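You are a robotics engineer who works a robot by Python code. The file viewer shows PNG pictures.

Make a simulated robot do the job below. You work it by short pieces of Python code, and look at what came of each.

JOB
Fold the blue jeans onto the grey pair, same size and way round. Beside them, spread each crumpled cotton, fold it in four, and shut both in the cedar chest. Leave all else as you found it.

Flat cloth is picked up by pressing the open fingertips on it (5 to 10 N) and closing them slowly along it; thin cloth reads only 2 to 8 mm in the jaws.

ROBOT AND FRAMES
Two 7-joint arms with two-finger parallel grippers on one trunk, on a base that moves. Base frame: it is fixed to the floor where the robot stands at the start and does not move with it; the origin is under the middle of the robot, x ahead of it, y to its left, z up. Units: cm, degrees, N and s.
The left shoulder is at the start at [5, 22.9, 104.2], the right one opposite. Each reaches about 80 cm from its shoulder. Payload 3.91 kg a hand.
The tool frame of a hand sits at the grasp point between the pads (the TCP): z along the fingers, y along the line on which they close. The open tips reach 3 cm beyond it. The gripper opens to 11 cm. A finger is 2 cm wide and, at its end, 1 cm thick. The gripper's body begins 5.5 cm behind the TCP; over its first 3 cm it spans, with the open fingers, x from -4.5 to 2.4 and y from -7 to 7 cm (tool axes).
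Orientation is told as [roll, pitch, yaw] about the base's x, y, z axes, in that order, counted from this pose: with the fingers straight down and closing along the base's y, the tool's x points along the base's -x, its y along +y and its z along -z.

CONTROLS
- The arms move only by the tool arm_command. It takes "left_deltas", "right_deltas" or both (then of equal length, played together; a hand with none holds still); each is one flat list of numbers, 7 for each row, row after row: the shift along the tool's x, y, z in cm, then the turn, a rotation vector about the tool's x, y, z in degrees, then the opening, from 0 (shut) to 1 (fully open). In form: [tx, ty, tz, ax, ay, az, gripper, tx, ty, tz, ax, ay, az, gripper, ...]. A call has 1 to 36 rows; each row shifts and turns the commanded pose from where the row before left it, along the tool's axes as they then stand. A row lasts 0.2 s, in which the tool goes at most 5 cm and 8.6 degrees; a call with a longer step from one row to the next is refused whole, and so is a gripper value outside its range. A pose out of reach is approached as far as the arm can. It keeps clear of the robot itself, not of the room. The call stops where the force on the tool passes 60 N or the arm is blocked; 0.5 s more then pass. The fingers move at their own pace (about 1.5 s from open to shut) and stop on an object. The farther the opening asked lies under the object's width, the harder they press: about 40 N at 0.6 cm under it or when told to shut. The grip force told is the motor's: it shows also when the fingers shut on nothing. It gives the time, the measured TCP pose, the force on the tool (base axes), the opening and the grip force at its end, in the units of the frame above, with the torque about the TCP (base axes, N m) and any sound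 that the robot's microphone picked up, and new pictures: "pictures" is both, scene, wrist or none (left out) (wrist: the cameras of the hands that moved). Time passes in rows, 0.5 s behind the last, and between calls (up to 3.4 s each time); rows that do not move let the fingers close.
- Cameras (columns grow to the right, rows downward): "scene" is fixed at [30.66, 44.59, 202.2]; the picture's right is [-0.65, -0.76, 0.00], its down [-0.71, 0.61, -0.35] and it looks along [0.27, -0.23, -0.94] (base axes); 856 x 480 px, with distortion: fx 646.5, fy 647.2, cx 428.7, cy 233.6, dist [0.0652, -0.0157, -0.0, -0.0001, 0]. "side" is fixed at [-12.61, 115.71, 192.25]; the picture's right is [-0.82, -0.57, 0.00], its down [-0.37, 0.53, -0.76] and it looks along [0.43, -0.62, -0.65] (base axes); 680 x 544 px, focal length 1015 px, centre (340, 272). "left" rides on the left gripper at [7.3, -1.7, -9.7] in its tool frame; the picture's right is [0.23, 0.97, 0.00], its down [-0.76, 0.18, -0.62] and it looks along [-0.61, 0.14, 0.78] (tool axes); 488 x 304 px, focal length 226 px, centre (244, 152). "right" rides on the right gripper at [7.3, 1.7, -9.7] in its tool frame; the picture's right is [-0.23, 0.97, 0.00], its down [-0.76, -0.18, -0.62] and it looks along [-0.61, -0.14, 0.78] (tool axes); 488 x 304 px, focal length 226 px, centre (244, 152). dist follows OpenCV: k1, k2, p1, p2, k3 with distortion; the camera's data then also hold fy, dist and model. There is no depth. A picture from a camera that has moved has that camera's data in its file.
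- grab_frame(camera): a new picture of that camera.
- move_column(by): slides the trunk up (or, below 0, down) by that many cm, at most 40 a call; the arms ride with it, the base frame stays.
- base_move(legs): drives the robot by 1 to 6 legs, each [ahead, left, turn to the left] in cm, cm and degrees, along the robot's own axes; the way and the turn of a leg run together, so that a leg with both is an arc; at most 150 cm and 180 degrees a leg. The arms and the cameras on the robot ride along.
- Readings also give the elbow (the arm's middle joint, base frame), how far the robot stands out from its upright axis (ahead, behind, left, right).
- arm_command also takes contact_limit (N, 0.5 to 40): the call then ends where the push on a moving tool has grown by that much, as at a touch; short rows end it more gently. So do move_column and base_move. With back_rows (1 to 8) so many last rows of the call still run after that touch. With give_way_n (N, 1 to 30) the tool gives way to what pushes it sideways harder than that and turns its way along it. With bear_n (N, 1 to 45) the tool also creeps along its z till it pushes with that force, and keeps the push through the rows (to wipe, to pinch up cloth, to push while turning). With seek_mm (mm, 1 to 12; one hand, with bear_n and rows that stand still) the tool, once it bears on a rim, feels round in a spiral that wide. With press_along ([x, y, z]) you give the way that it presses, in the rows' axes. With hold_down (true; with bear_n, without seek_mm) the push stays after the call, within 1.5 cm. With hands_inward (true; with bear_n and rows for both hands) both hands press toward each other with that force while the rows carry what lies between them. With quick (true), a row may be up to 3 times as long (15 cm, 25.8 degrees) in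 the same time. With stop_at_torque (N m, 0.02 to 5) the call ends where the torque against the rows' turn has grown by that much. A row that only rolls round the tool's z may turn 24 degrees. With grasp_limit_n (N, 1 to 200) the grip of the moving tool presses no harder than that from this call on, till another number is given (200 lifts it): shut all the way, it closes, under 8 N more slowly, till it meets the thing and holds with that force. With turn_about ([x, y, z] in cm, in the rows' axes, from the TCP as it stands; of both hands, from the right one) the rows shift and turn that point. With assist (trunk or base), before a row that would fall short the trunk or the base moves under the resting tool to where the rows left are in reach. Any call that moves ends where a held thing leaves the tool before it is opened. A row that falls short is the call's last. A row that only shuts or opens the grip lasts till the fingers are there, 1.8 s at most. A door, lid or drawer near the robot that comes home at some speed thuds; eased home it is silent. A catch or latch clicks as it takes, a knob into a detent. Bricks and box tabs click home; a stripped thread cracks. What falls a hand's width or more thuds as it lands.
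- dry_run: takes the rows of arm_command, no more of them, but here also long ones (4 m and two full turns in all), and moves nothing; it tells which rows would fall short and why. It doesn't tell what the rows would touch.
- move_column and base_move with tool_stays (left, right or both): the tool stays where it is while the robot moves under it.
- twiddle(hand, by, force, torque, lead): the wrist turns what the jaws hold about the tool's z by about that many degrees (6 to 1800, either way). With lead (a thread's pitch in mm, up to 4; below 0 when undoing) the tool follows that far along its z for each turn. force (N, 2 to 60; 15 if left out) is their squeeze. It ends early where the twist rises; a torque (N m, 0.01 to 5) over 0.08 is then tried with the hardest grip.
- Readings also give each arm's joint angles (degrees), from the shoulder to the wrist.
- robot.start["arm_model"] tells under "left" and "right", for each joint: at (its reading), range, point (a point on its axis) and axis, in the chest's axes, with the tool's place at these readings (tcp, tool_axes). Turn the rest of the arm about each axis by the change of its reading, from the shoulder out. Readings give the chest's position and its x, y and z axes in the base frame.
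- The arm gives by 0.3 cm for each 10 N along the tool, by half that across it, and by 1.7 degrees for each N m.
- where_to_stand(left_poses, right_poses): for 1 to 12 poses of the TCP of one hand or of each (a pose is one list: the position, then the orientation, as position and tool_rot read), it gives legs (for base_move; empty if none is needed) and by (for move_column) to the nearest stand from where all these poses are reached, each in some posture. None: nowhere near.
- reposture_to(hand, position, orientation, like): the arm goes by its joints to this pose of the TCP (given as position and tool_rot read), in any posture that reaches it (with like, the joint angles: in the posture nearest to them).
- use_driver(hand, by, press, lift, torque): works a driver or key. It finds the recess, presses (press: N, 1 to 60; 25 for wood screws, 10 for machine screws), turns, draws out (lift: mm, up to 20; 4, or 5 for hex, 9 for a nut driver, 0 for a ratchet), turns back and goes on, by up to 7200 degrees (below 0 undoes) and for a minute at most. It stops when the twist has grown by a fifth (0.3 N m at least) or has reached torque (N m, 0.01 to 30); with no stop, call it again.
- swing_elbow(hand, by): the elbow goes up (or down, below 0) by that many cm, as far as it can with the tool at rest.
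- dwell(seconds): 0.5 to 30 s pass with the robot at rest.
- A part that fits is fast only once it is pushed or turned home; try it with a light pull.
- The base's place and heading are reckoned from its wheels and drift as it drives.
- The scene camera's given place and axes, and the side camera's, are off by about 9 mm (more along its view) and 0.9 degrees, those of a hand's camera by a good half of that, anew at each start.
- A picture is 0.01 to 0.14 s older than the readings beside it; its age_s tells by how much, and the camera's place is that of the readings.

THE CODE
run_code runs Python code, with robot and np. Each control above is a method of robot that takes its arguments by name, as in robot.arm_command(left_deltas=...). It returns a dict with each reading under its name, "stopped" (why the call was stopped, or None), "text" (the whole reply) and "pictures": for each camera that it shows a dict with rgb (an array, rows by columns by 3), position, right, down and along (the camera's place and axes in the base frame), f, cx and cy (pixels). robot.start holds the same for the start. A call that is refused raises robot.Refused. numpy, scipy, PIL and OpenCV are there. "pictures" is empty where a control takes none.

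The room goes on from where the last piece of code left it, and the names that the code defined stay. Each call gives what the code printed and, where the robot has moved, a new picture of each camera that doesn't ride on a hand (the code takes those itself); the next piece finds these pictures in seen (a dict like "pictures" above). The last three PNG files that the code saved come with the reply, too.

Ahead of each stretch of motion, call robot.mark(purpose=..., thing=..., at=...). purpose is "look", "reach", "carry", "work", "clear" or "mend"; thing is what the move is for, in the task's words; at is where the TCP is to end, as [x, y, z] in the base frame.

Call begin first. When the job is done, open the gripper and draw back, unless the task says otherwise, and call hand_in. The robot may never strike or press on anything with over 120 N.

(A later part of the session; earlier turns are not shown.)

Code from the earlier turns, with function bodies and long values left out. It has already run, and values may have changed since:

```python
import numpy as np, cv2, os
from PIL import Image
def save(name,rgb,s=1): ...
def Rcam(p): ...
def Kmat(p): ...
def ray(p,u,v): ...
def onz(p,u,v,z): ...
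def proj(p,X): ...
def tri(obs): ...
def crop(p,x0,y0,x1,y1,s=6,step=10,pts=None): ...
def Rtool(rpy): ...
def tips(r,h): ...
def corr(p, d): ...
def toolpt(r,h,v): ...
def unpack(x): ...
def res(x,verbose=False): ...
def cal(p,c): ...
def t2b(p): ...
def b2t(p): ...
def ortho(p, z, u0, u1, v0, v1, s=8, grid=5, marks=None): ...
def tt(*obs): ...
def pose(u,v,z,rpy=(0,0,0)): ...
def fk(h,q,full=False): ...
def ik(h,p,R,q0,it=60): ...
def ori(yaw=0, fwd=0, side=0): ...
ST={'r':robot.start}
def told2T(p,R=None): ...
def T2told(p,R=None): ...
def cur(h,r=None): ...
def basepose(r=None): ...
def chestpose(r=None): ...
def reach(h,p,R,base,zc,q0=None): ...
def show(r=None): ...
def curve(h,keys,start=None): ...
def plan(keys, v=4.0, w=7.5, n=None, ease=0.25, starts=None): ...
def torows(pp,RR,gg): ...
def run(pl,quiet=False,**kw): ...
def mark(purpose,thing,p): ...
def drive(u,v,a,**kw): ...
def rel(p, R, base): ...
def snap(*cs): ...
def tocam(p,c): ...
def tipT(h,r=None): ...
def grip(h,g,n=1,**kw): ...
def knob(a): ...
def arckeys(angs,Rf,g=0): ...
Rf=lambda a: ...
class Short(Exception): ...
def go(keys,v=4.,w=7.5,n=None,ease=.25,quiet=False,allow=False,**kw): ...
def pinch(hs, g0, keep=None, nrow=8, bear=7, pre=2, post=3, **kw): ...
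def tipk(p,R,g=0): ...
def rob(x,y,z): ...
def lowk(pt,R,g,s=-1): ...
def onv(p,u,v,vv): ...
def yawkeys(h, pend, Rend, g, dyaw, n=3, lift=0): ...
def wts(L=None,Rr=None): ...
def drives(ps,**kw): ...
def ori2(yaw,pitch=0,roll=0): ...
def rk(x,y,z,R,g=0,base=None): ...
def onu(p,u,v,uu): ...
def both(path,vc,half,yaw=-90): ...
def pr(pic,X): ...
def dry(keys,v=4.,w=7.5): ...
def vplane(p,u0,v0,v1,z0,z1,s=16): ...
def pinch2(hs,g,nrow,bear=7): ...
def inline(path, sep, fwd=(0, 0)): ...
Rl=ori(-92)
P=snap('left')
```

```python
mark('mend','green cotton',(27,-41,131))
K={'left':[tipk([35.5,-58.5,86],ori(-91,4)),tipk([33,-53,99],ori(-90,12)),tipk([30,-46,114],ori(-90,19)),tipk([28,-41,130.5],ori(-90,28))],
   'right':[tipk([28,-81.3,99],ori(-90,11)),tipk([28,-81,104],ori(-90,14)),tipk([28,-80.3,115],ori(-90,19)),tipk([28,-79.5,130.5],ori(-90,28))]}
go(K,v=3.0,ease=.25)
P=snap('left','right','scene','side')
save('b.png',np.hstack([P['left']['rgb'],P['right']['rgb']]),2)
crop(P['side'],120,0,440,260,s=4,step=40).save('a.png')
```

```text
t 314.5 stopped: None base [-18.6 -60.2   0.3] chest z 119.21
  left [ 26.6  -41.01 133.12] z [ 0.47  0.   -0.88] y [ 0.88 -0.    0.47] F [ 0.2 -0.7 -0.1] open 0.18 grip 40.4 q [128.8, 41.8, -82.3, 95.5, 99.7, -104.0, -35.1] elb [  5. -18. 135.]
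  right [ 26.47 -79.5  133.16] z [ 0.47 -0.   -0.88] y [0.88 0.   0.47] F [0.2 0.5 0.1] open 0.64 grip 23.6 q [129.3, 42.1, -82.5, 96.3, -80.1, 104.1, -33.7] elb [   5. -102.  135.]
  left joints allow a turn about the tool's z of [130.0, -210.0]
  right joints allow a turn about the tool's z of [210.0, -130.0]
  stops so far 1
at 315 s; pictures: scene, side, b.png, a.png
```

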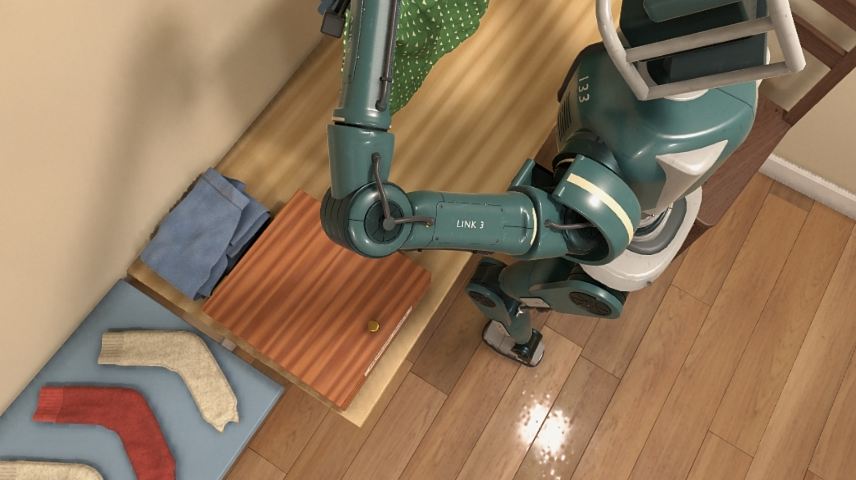

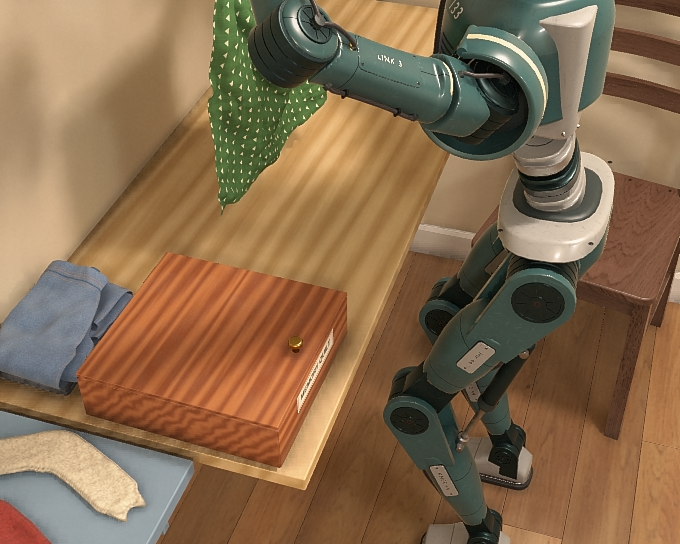

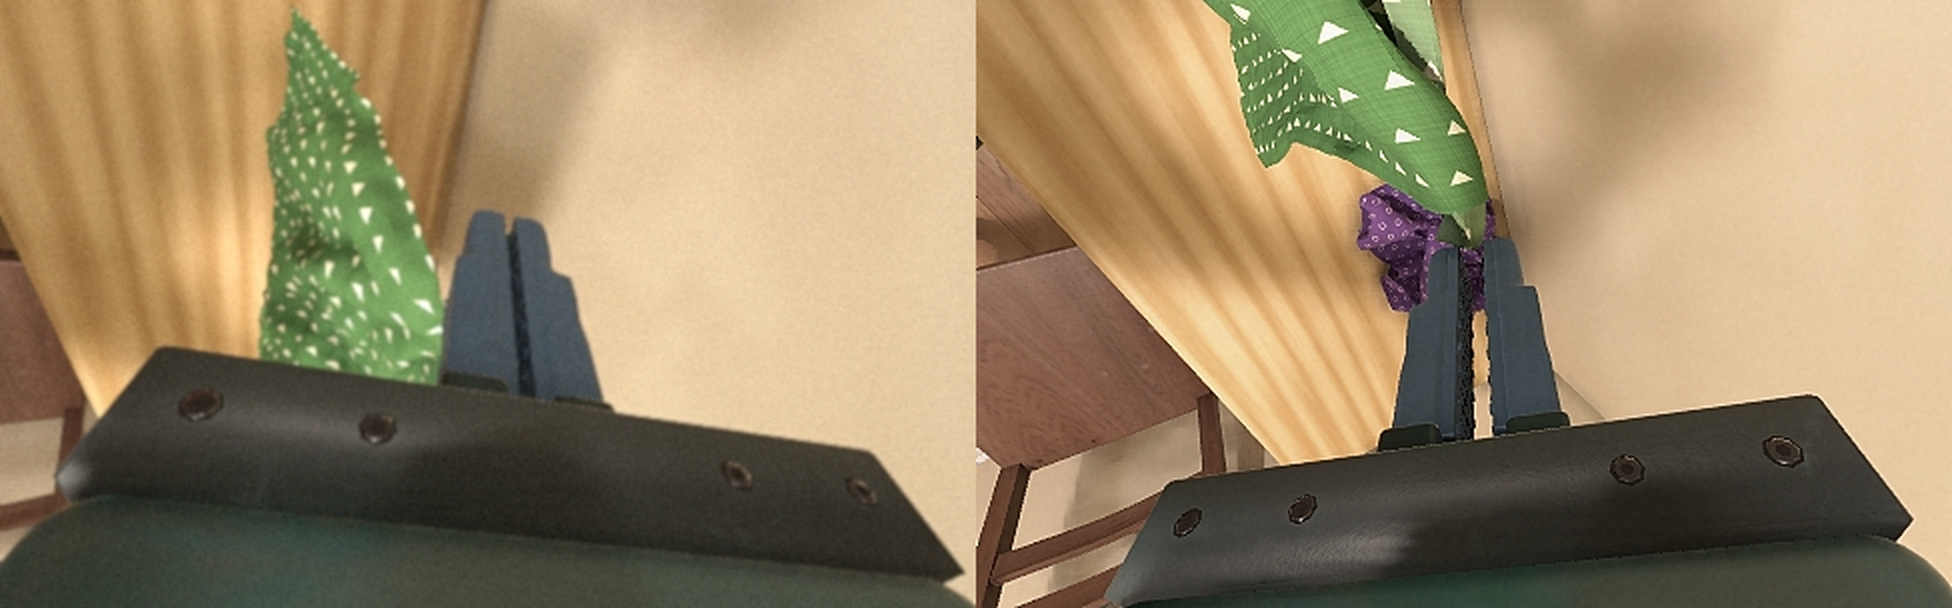

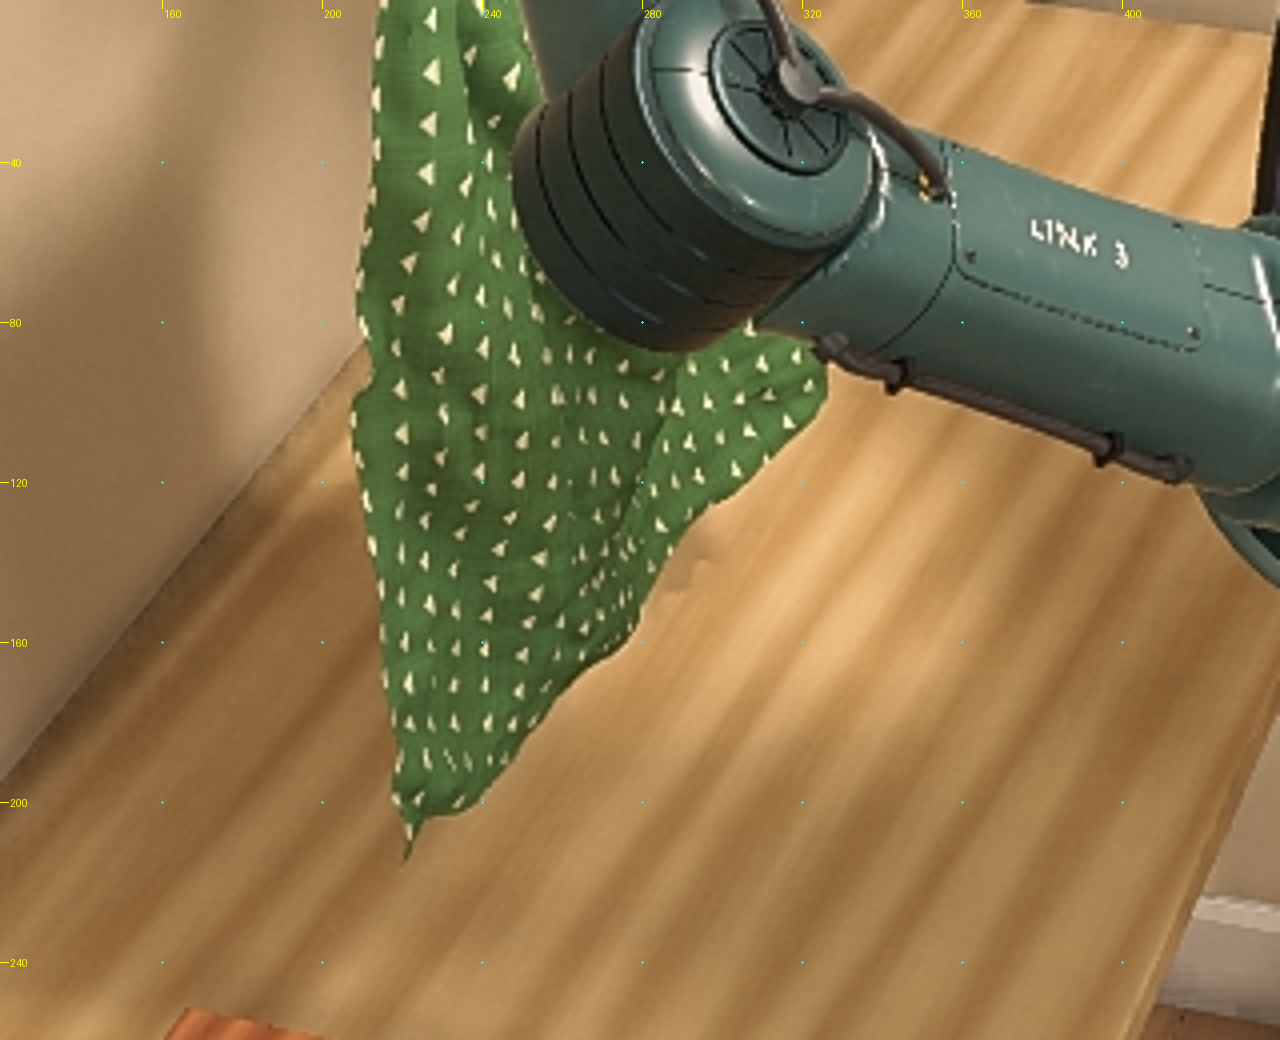

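```python
r=go(both([(27,131.5,27)],-60.25,21.2),v=.6,ease=0,contact_limit=1.5)
P=snap('left','right','scene','side')
save('b.png',np.hstack([P['left']['rgb'],P['right']['rgb']]),2)
crop(P['side'],120,0,440,260,s=4,step=40).save('a.png')
Image.fromarray(np.vstack([np.array(vplane(P['side'],27,-88,-32,76,120,s=12)),np.array(vplane(P['scene'],27,-88,-32,76,120,s=12))])).save('c.png')
```

```text
t 317.3 stopped: stopped in row 5 (right hand): the force on the tool changed by as much as was asked; the commanded pose now lies on the row's line, as far along as the tool got base [-18.6 -60.2   0.3] chest z 119.15
  left [ 25.75 -39.35 134.18] z [ 0.46 -0.   -0.89] y [0.89 0.   0.46] F [ 0.   0.  -0.4] open 0.18 grip 39.8 q [133.0, 44.0, -85.7, 94.6, 103.1, -103.8, -37.7] elb [  3. -17. 135.]
  right [ 25.76 -81.28 134.06] z [ 0.46  0.   -0.89] y [ 0.89 -0.    0.46] F [0.3 0.5 0.3] open 0.04 grip 0.1 q [133.3, 44.2, -85.9, 95.2, -76.8, 104.1, -36.6] elb [   4. -103.  135.]
  left joints allow a turn about the tool's z of [130.0, -210.0]
  right joints allow a turn about the tool's z of [210.0, -130.0]
  stops so far 1
  stopped in row 5 (right hand) the force on the tool changed by as much as was asked; the commanded pose now lies on the row's line, as far along as the tool got
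at 320 s; pictures: scene, side, b.png, a.png, c.png
```

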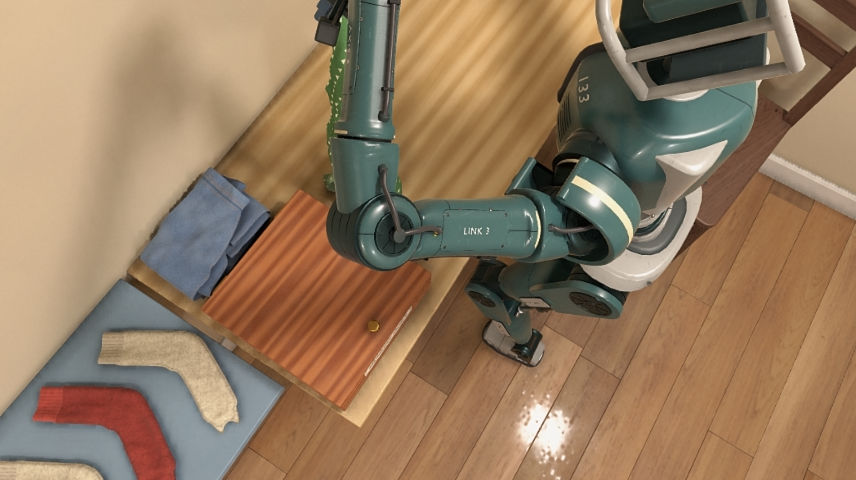

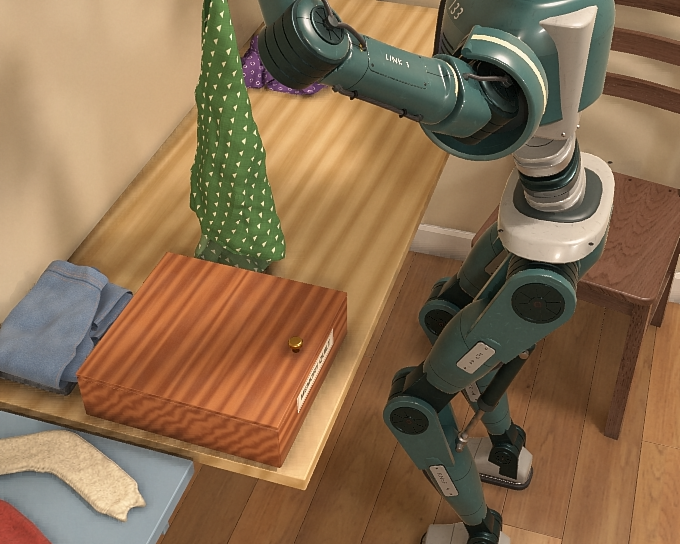

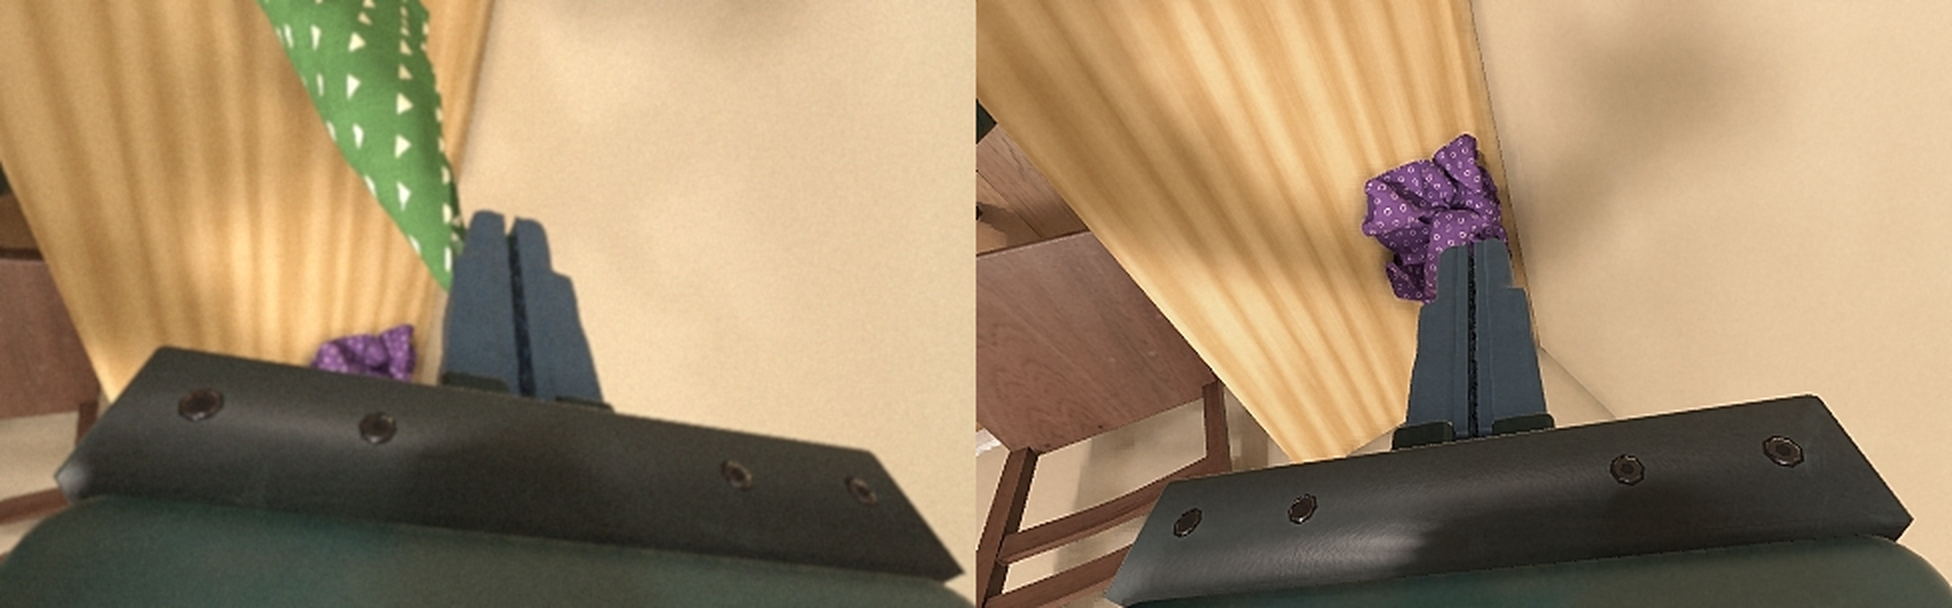

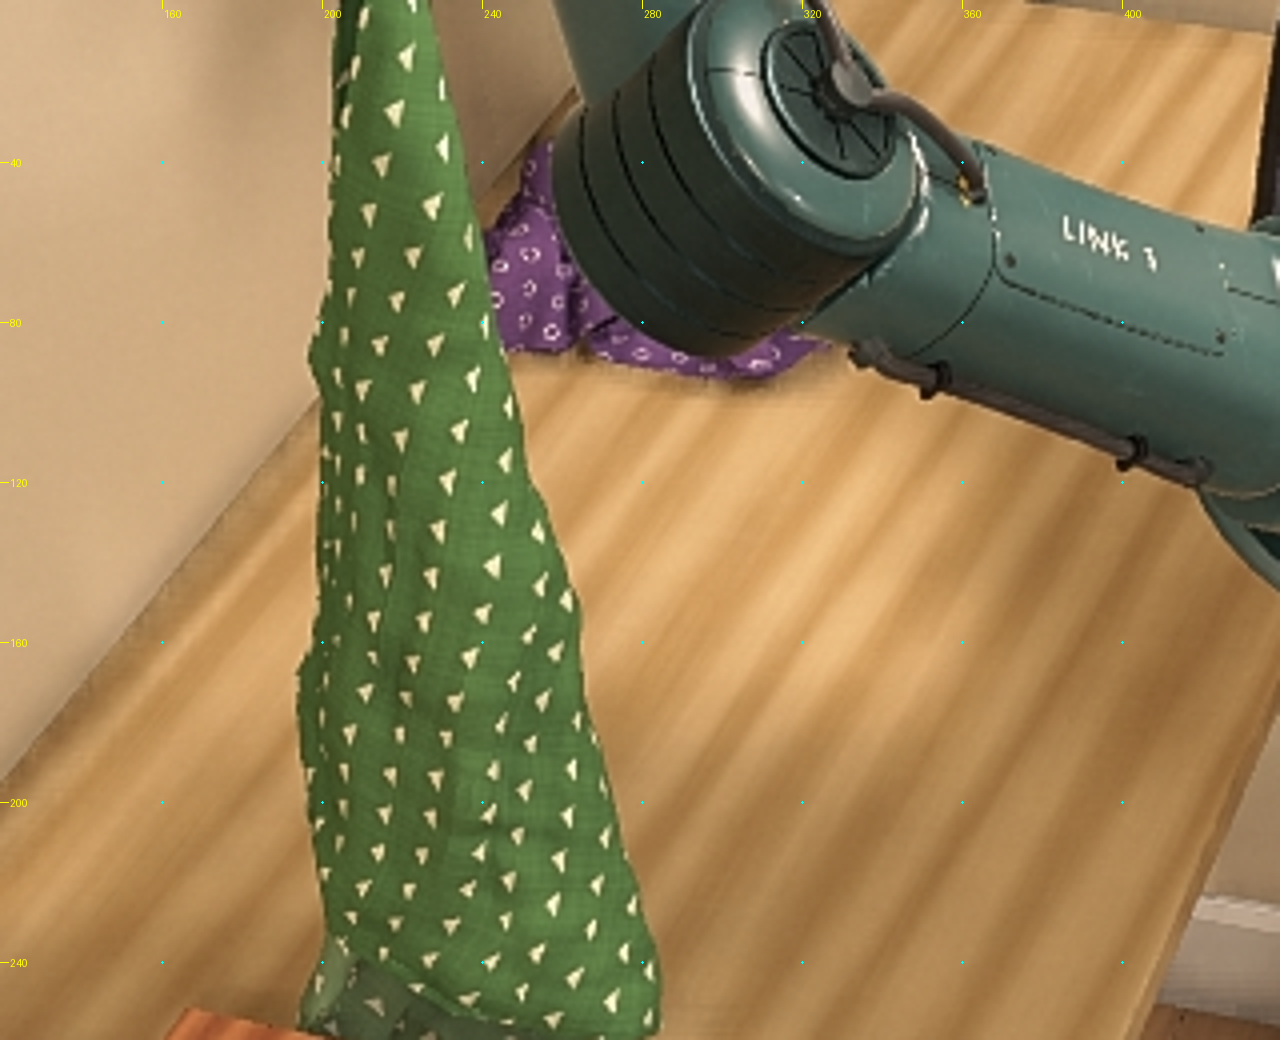

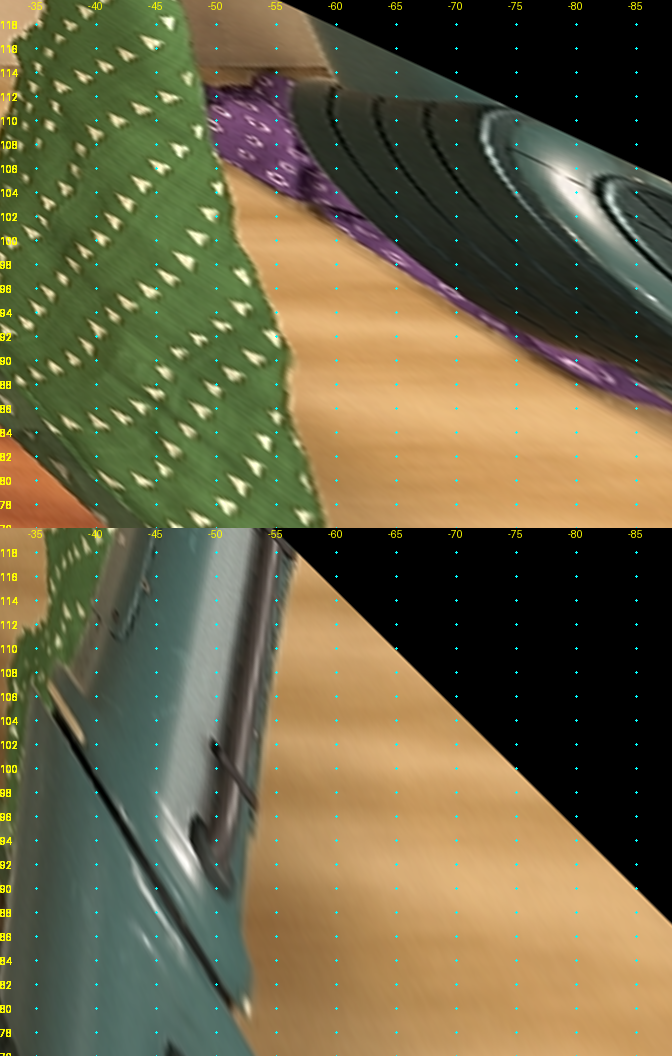

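```python
P=snap('left','right','scene','side')
crop(P['side'],170,180,310,290,s=8).save('a.png')
crop(P['scene'],300,120,430,230,s=8).save('b.png')
Lp=cur('left')[0]+3*cur('left')[1][:,2];print(Lp)
for z in(90,88,86,84,82,80):
    X=b2t(onz(P['side'],284,258,z));print(z,X.round(1),np.linalg.norm(X-Lp).round(1),pr(P['scene'],X).round())
```

```text
[ 27.1300328  -39.35937755 131.51416454]
90 [ 13.8 -30.3  90. ] 44.5 [386. 234.]
88 [ 14.7 -32.5  88. ] 45.8 [389. 226.]
86 [ 15.6 -34.7  86. ] 47.2 [392. 219.]
84 [ 16.5 -36.9  84. ] 48.8 [394. 211.]
82 [ 17.4 -39.1  82. ] 50.5 [397. 204.]
80 [ 18.3 -41.3  80. ] 52.3 [399. 198.]
at 321 s; pictures: a.png, b.png
```

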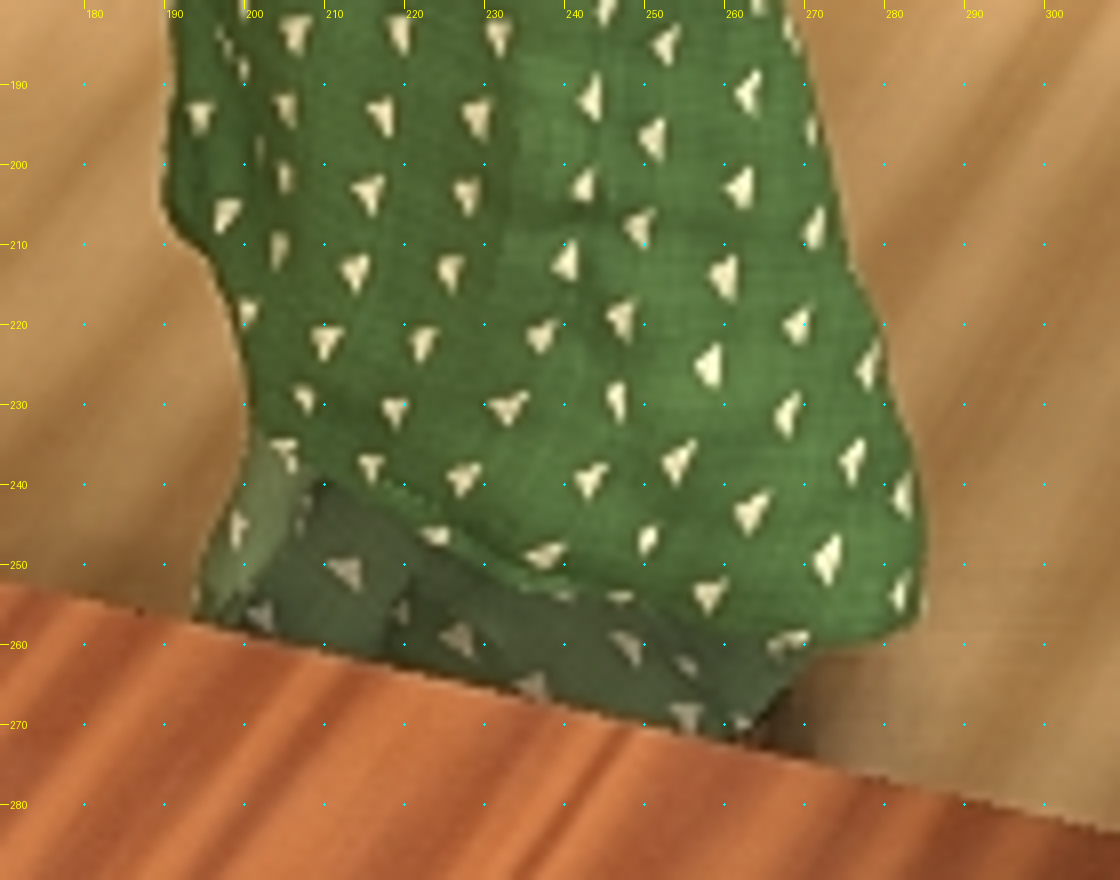

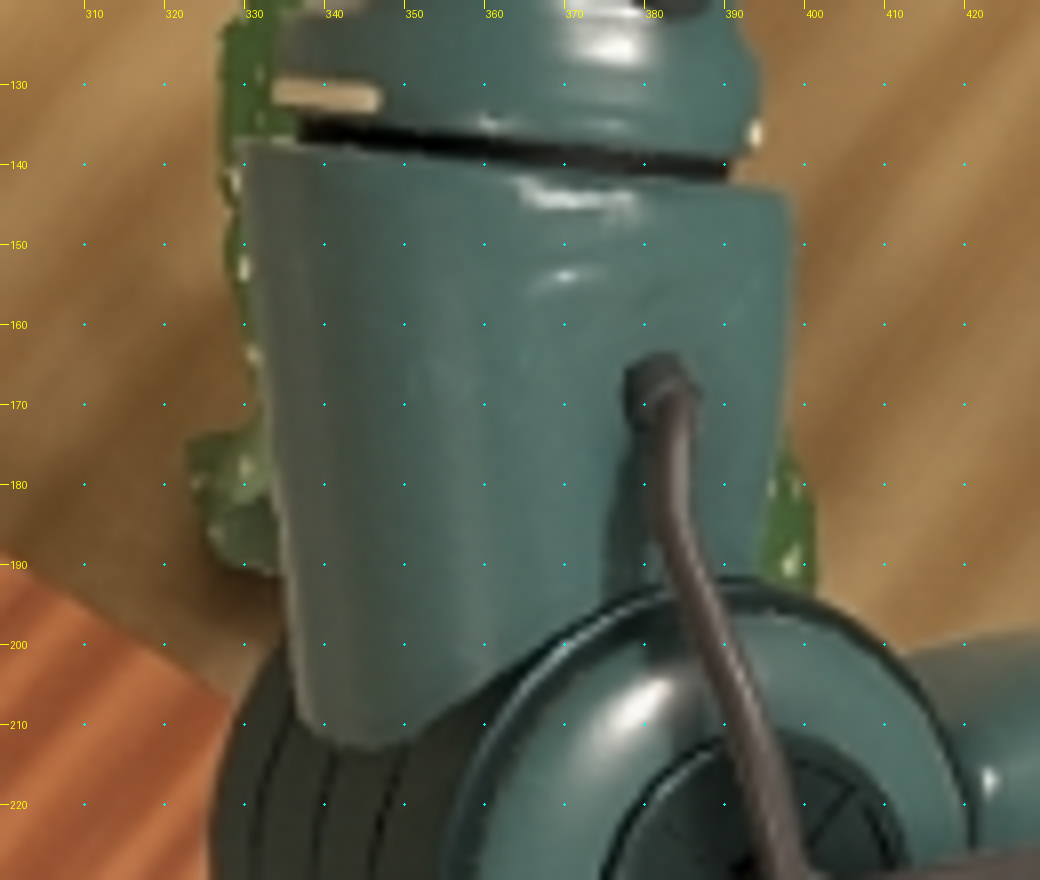

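```python
mark('mend','green cotton',(26,-84,103))
Rr=ori(-90,15,68)
K={'left':[tipk([27,-46,137],ori(-90,36)),tipk([27,-56,140.5],ori(-90,44))],
   'right':[tipk([27,-84,117],ori(-90,22,35),.25),tipk([27,-80,102],Rr,.45)]}
dry(K)
go(K,v=3.0,ease=.35)
P=snap('left','right','scene','side')
save('b.png',P['right']['rgb'],3)
crop(P['side'],150,0,440,260,s=4,step=40).save('a.png')
```

```text
13 every row is in reach
t 324.3 stopped: None base [-18.6 -60.2   0.3] chest z 119.34
  left [ 25.06 -55.92 142.65] z [ 0.69 -0.   -0.72] y [ 0.72 -0.    0.69] F [ 0.2  0.  -0.3] open 0.18 grip 40.2 q [140.4, 18.0, -82.5, 82.5, 95.2, -99.8, -24.9] elb [  5. -29. 143.]
  right [ 26.81 -82.75 103.03] z [ 0.1   0.93 -0.37] y [ 0.97 -0.    0.26] F [0.5 0.2 0.1] open 4.82 grip 0.1 q [75.4, 71.8, -89.0, 98.3, -24.3, 54.6, -106.0] elb [  -2. -112.  116.]
  left joints allow a turn about the tool's z of [140.0, -200.0]
  right joints allow a turn about the tool's z of [300.0, -70.0]
  stops so far 1
at 327 s; pictures: scene, side, b.png, a.png
```

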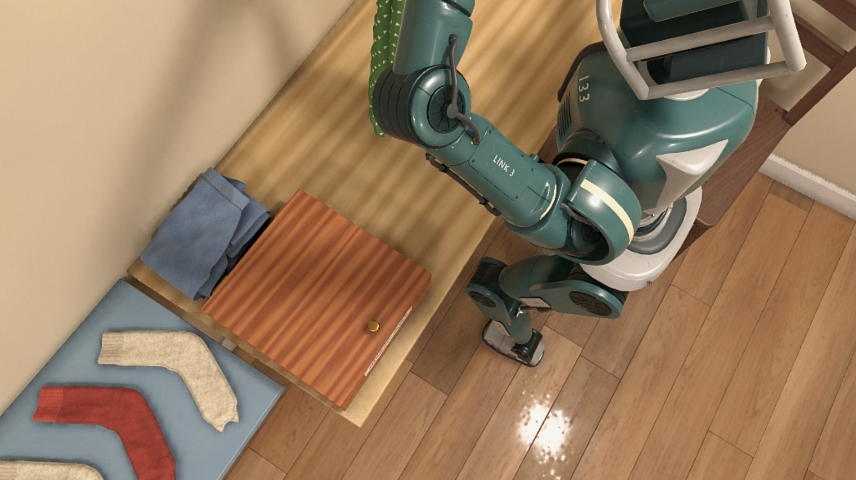

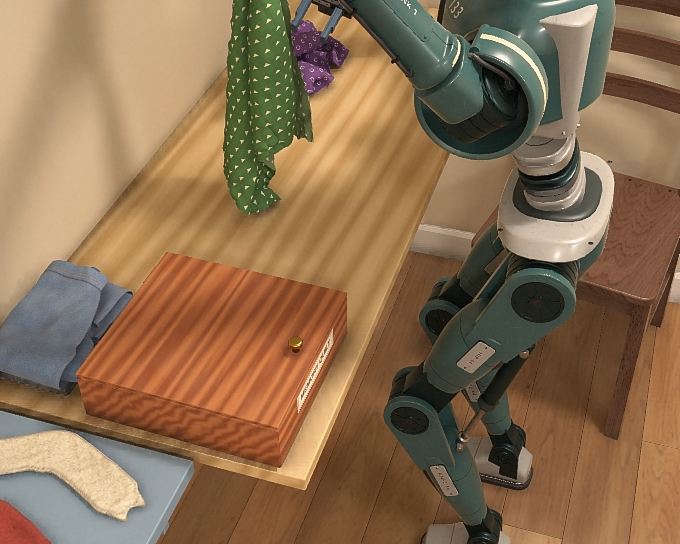

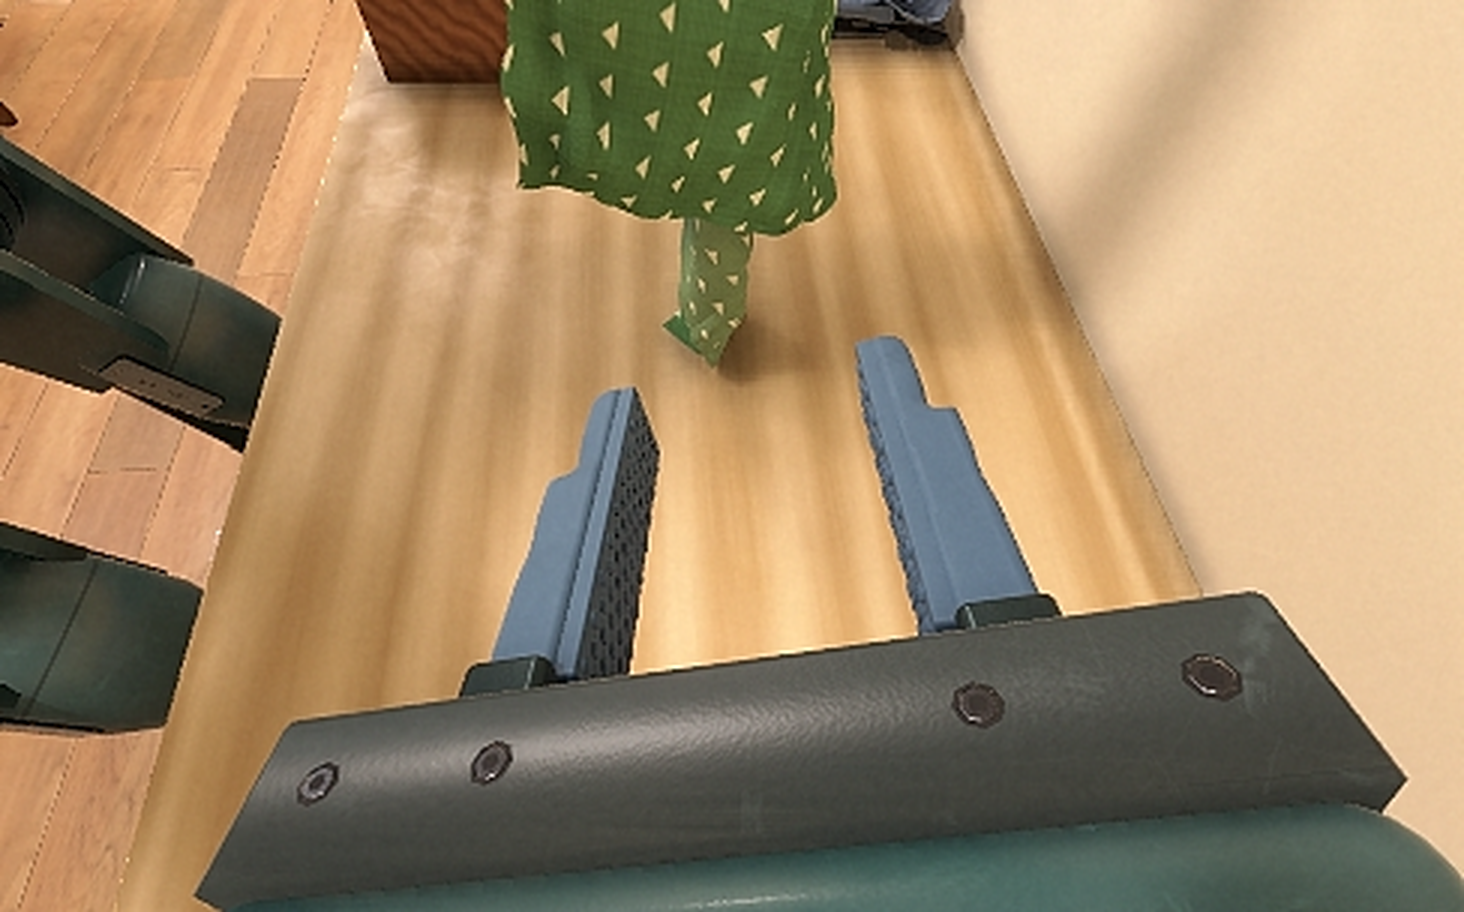

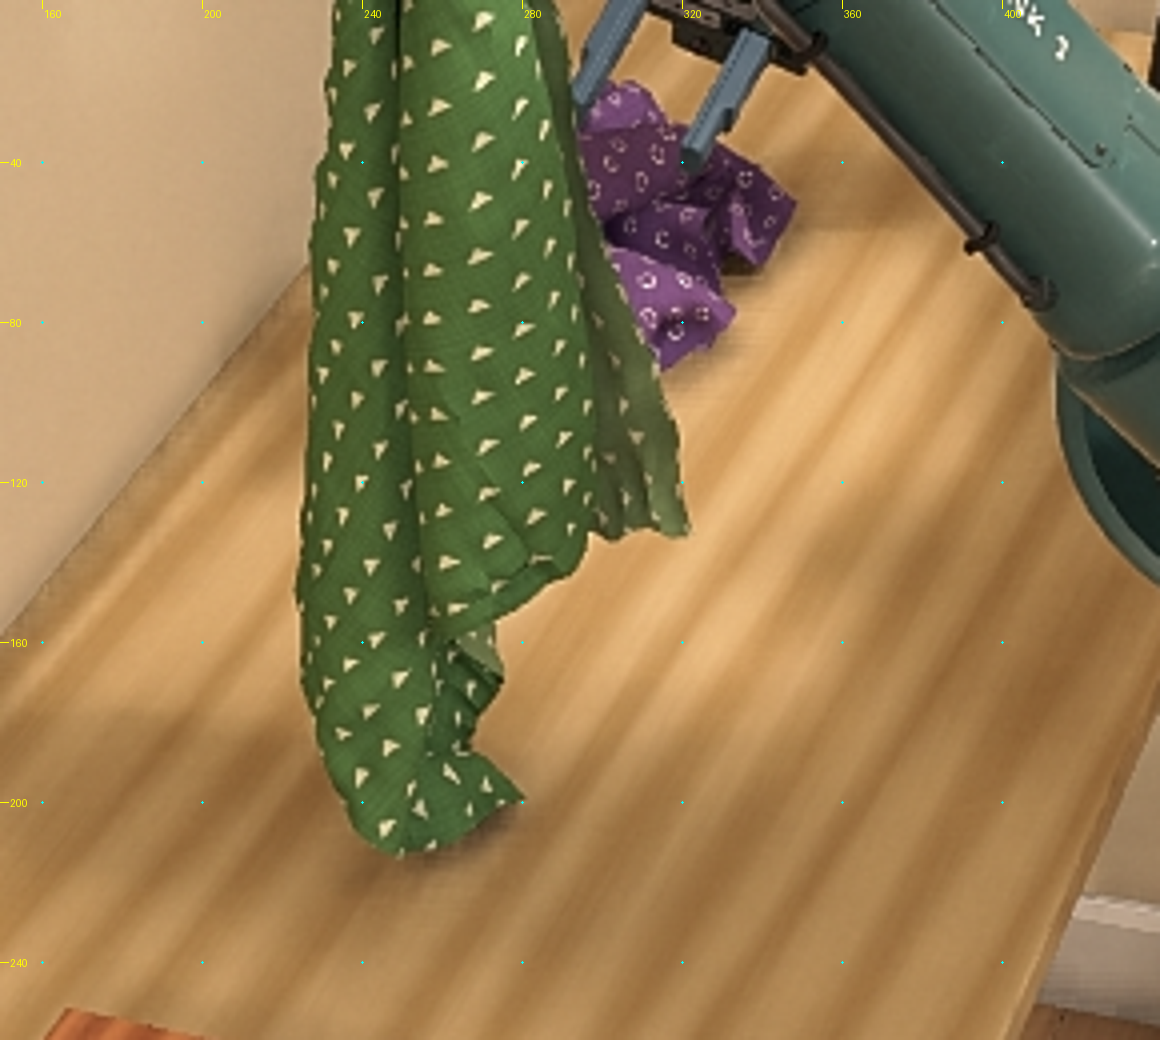

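```python
P=snap('left','right','scene','side')
crop(P['right'],150,0,300,100,s=8).save('b.png')
crop(P['side'],265,50,345,160,s=9).save('a.png')
save('c.png',P['left']['rgb'],2)
```

```text
at 328 s; pictures: b.png, a.png, c.png
```

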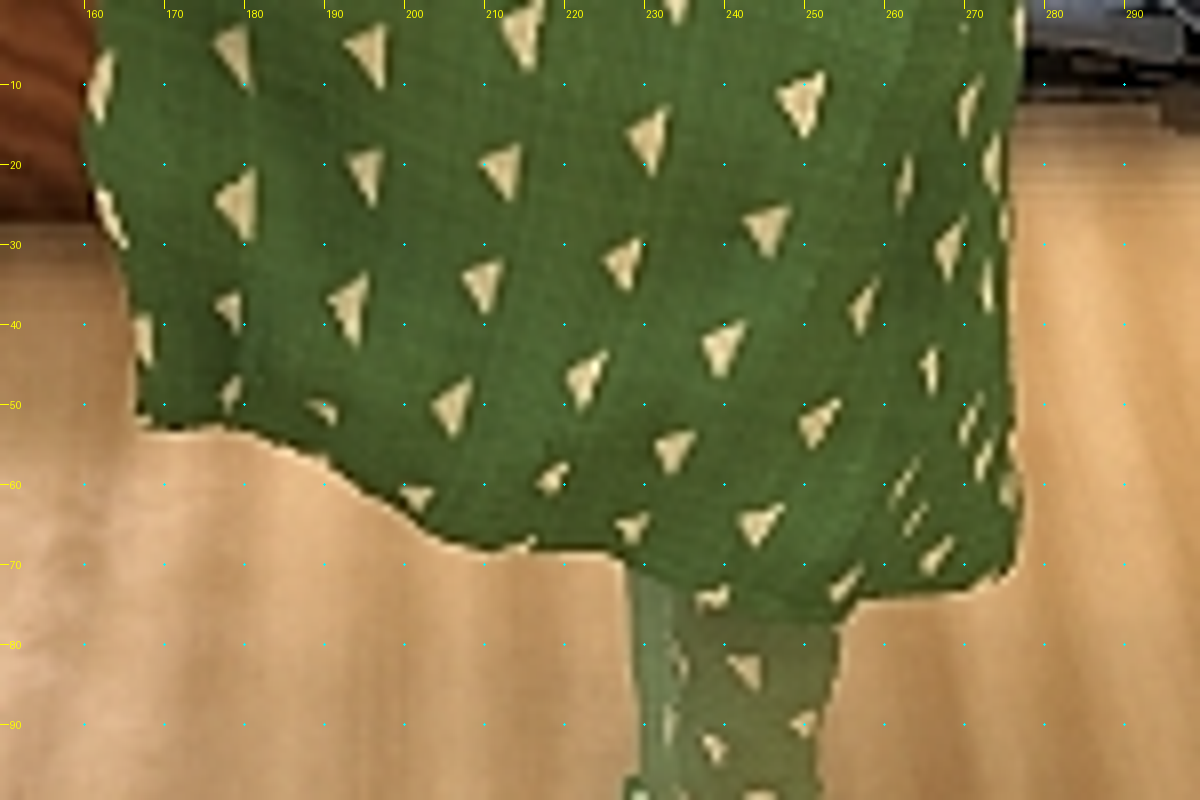

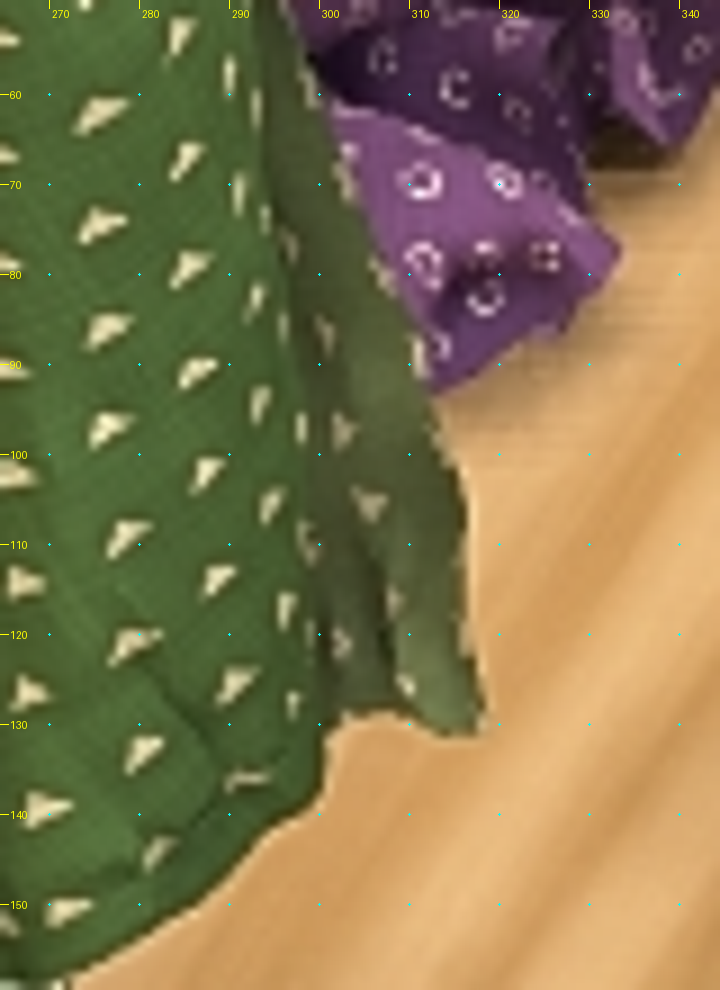

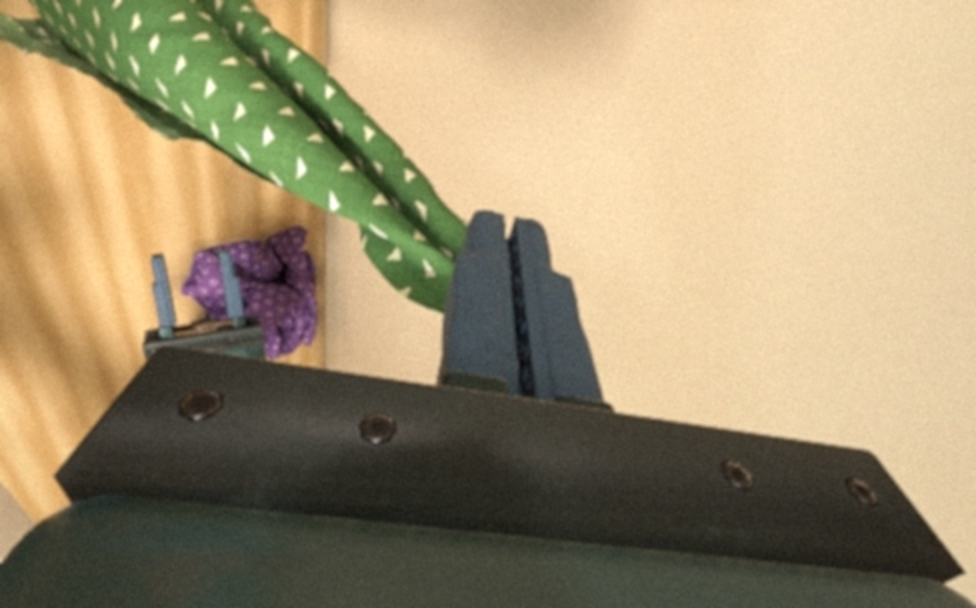

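```python
r=robot.dwell(seconds=2.5);ST['r']=r
P=snap('right','side','left','scene')
crop(P['right'],150,0,300,100,s=8).save('b.png')
crop(P['side'],265,50,345,160,s=9).save('a.png')
crop(P['left'],0,0,130,90,s=8).save('c.png')
```

```text
at 330 s; pictures: scene, side, b.png, a.png, c.png
```

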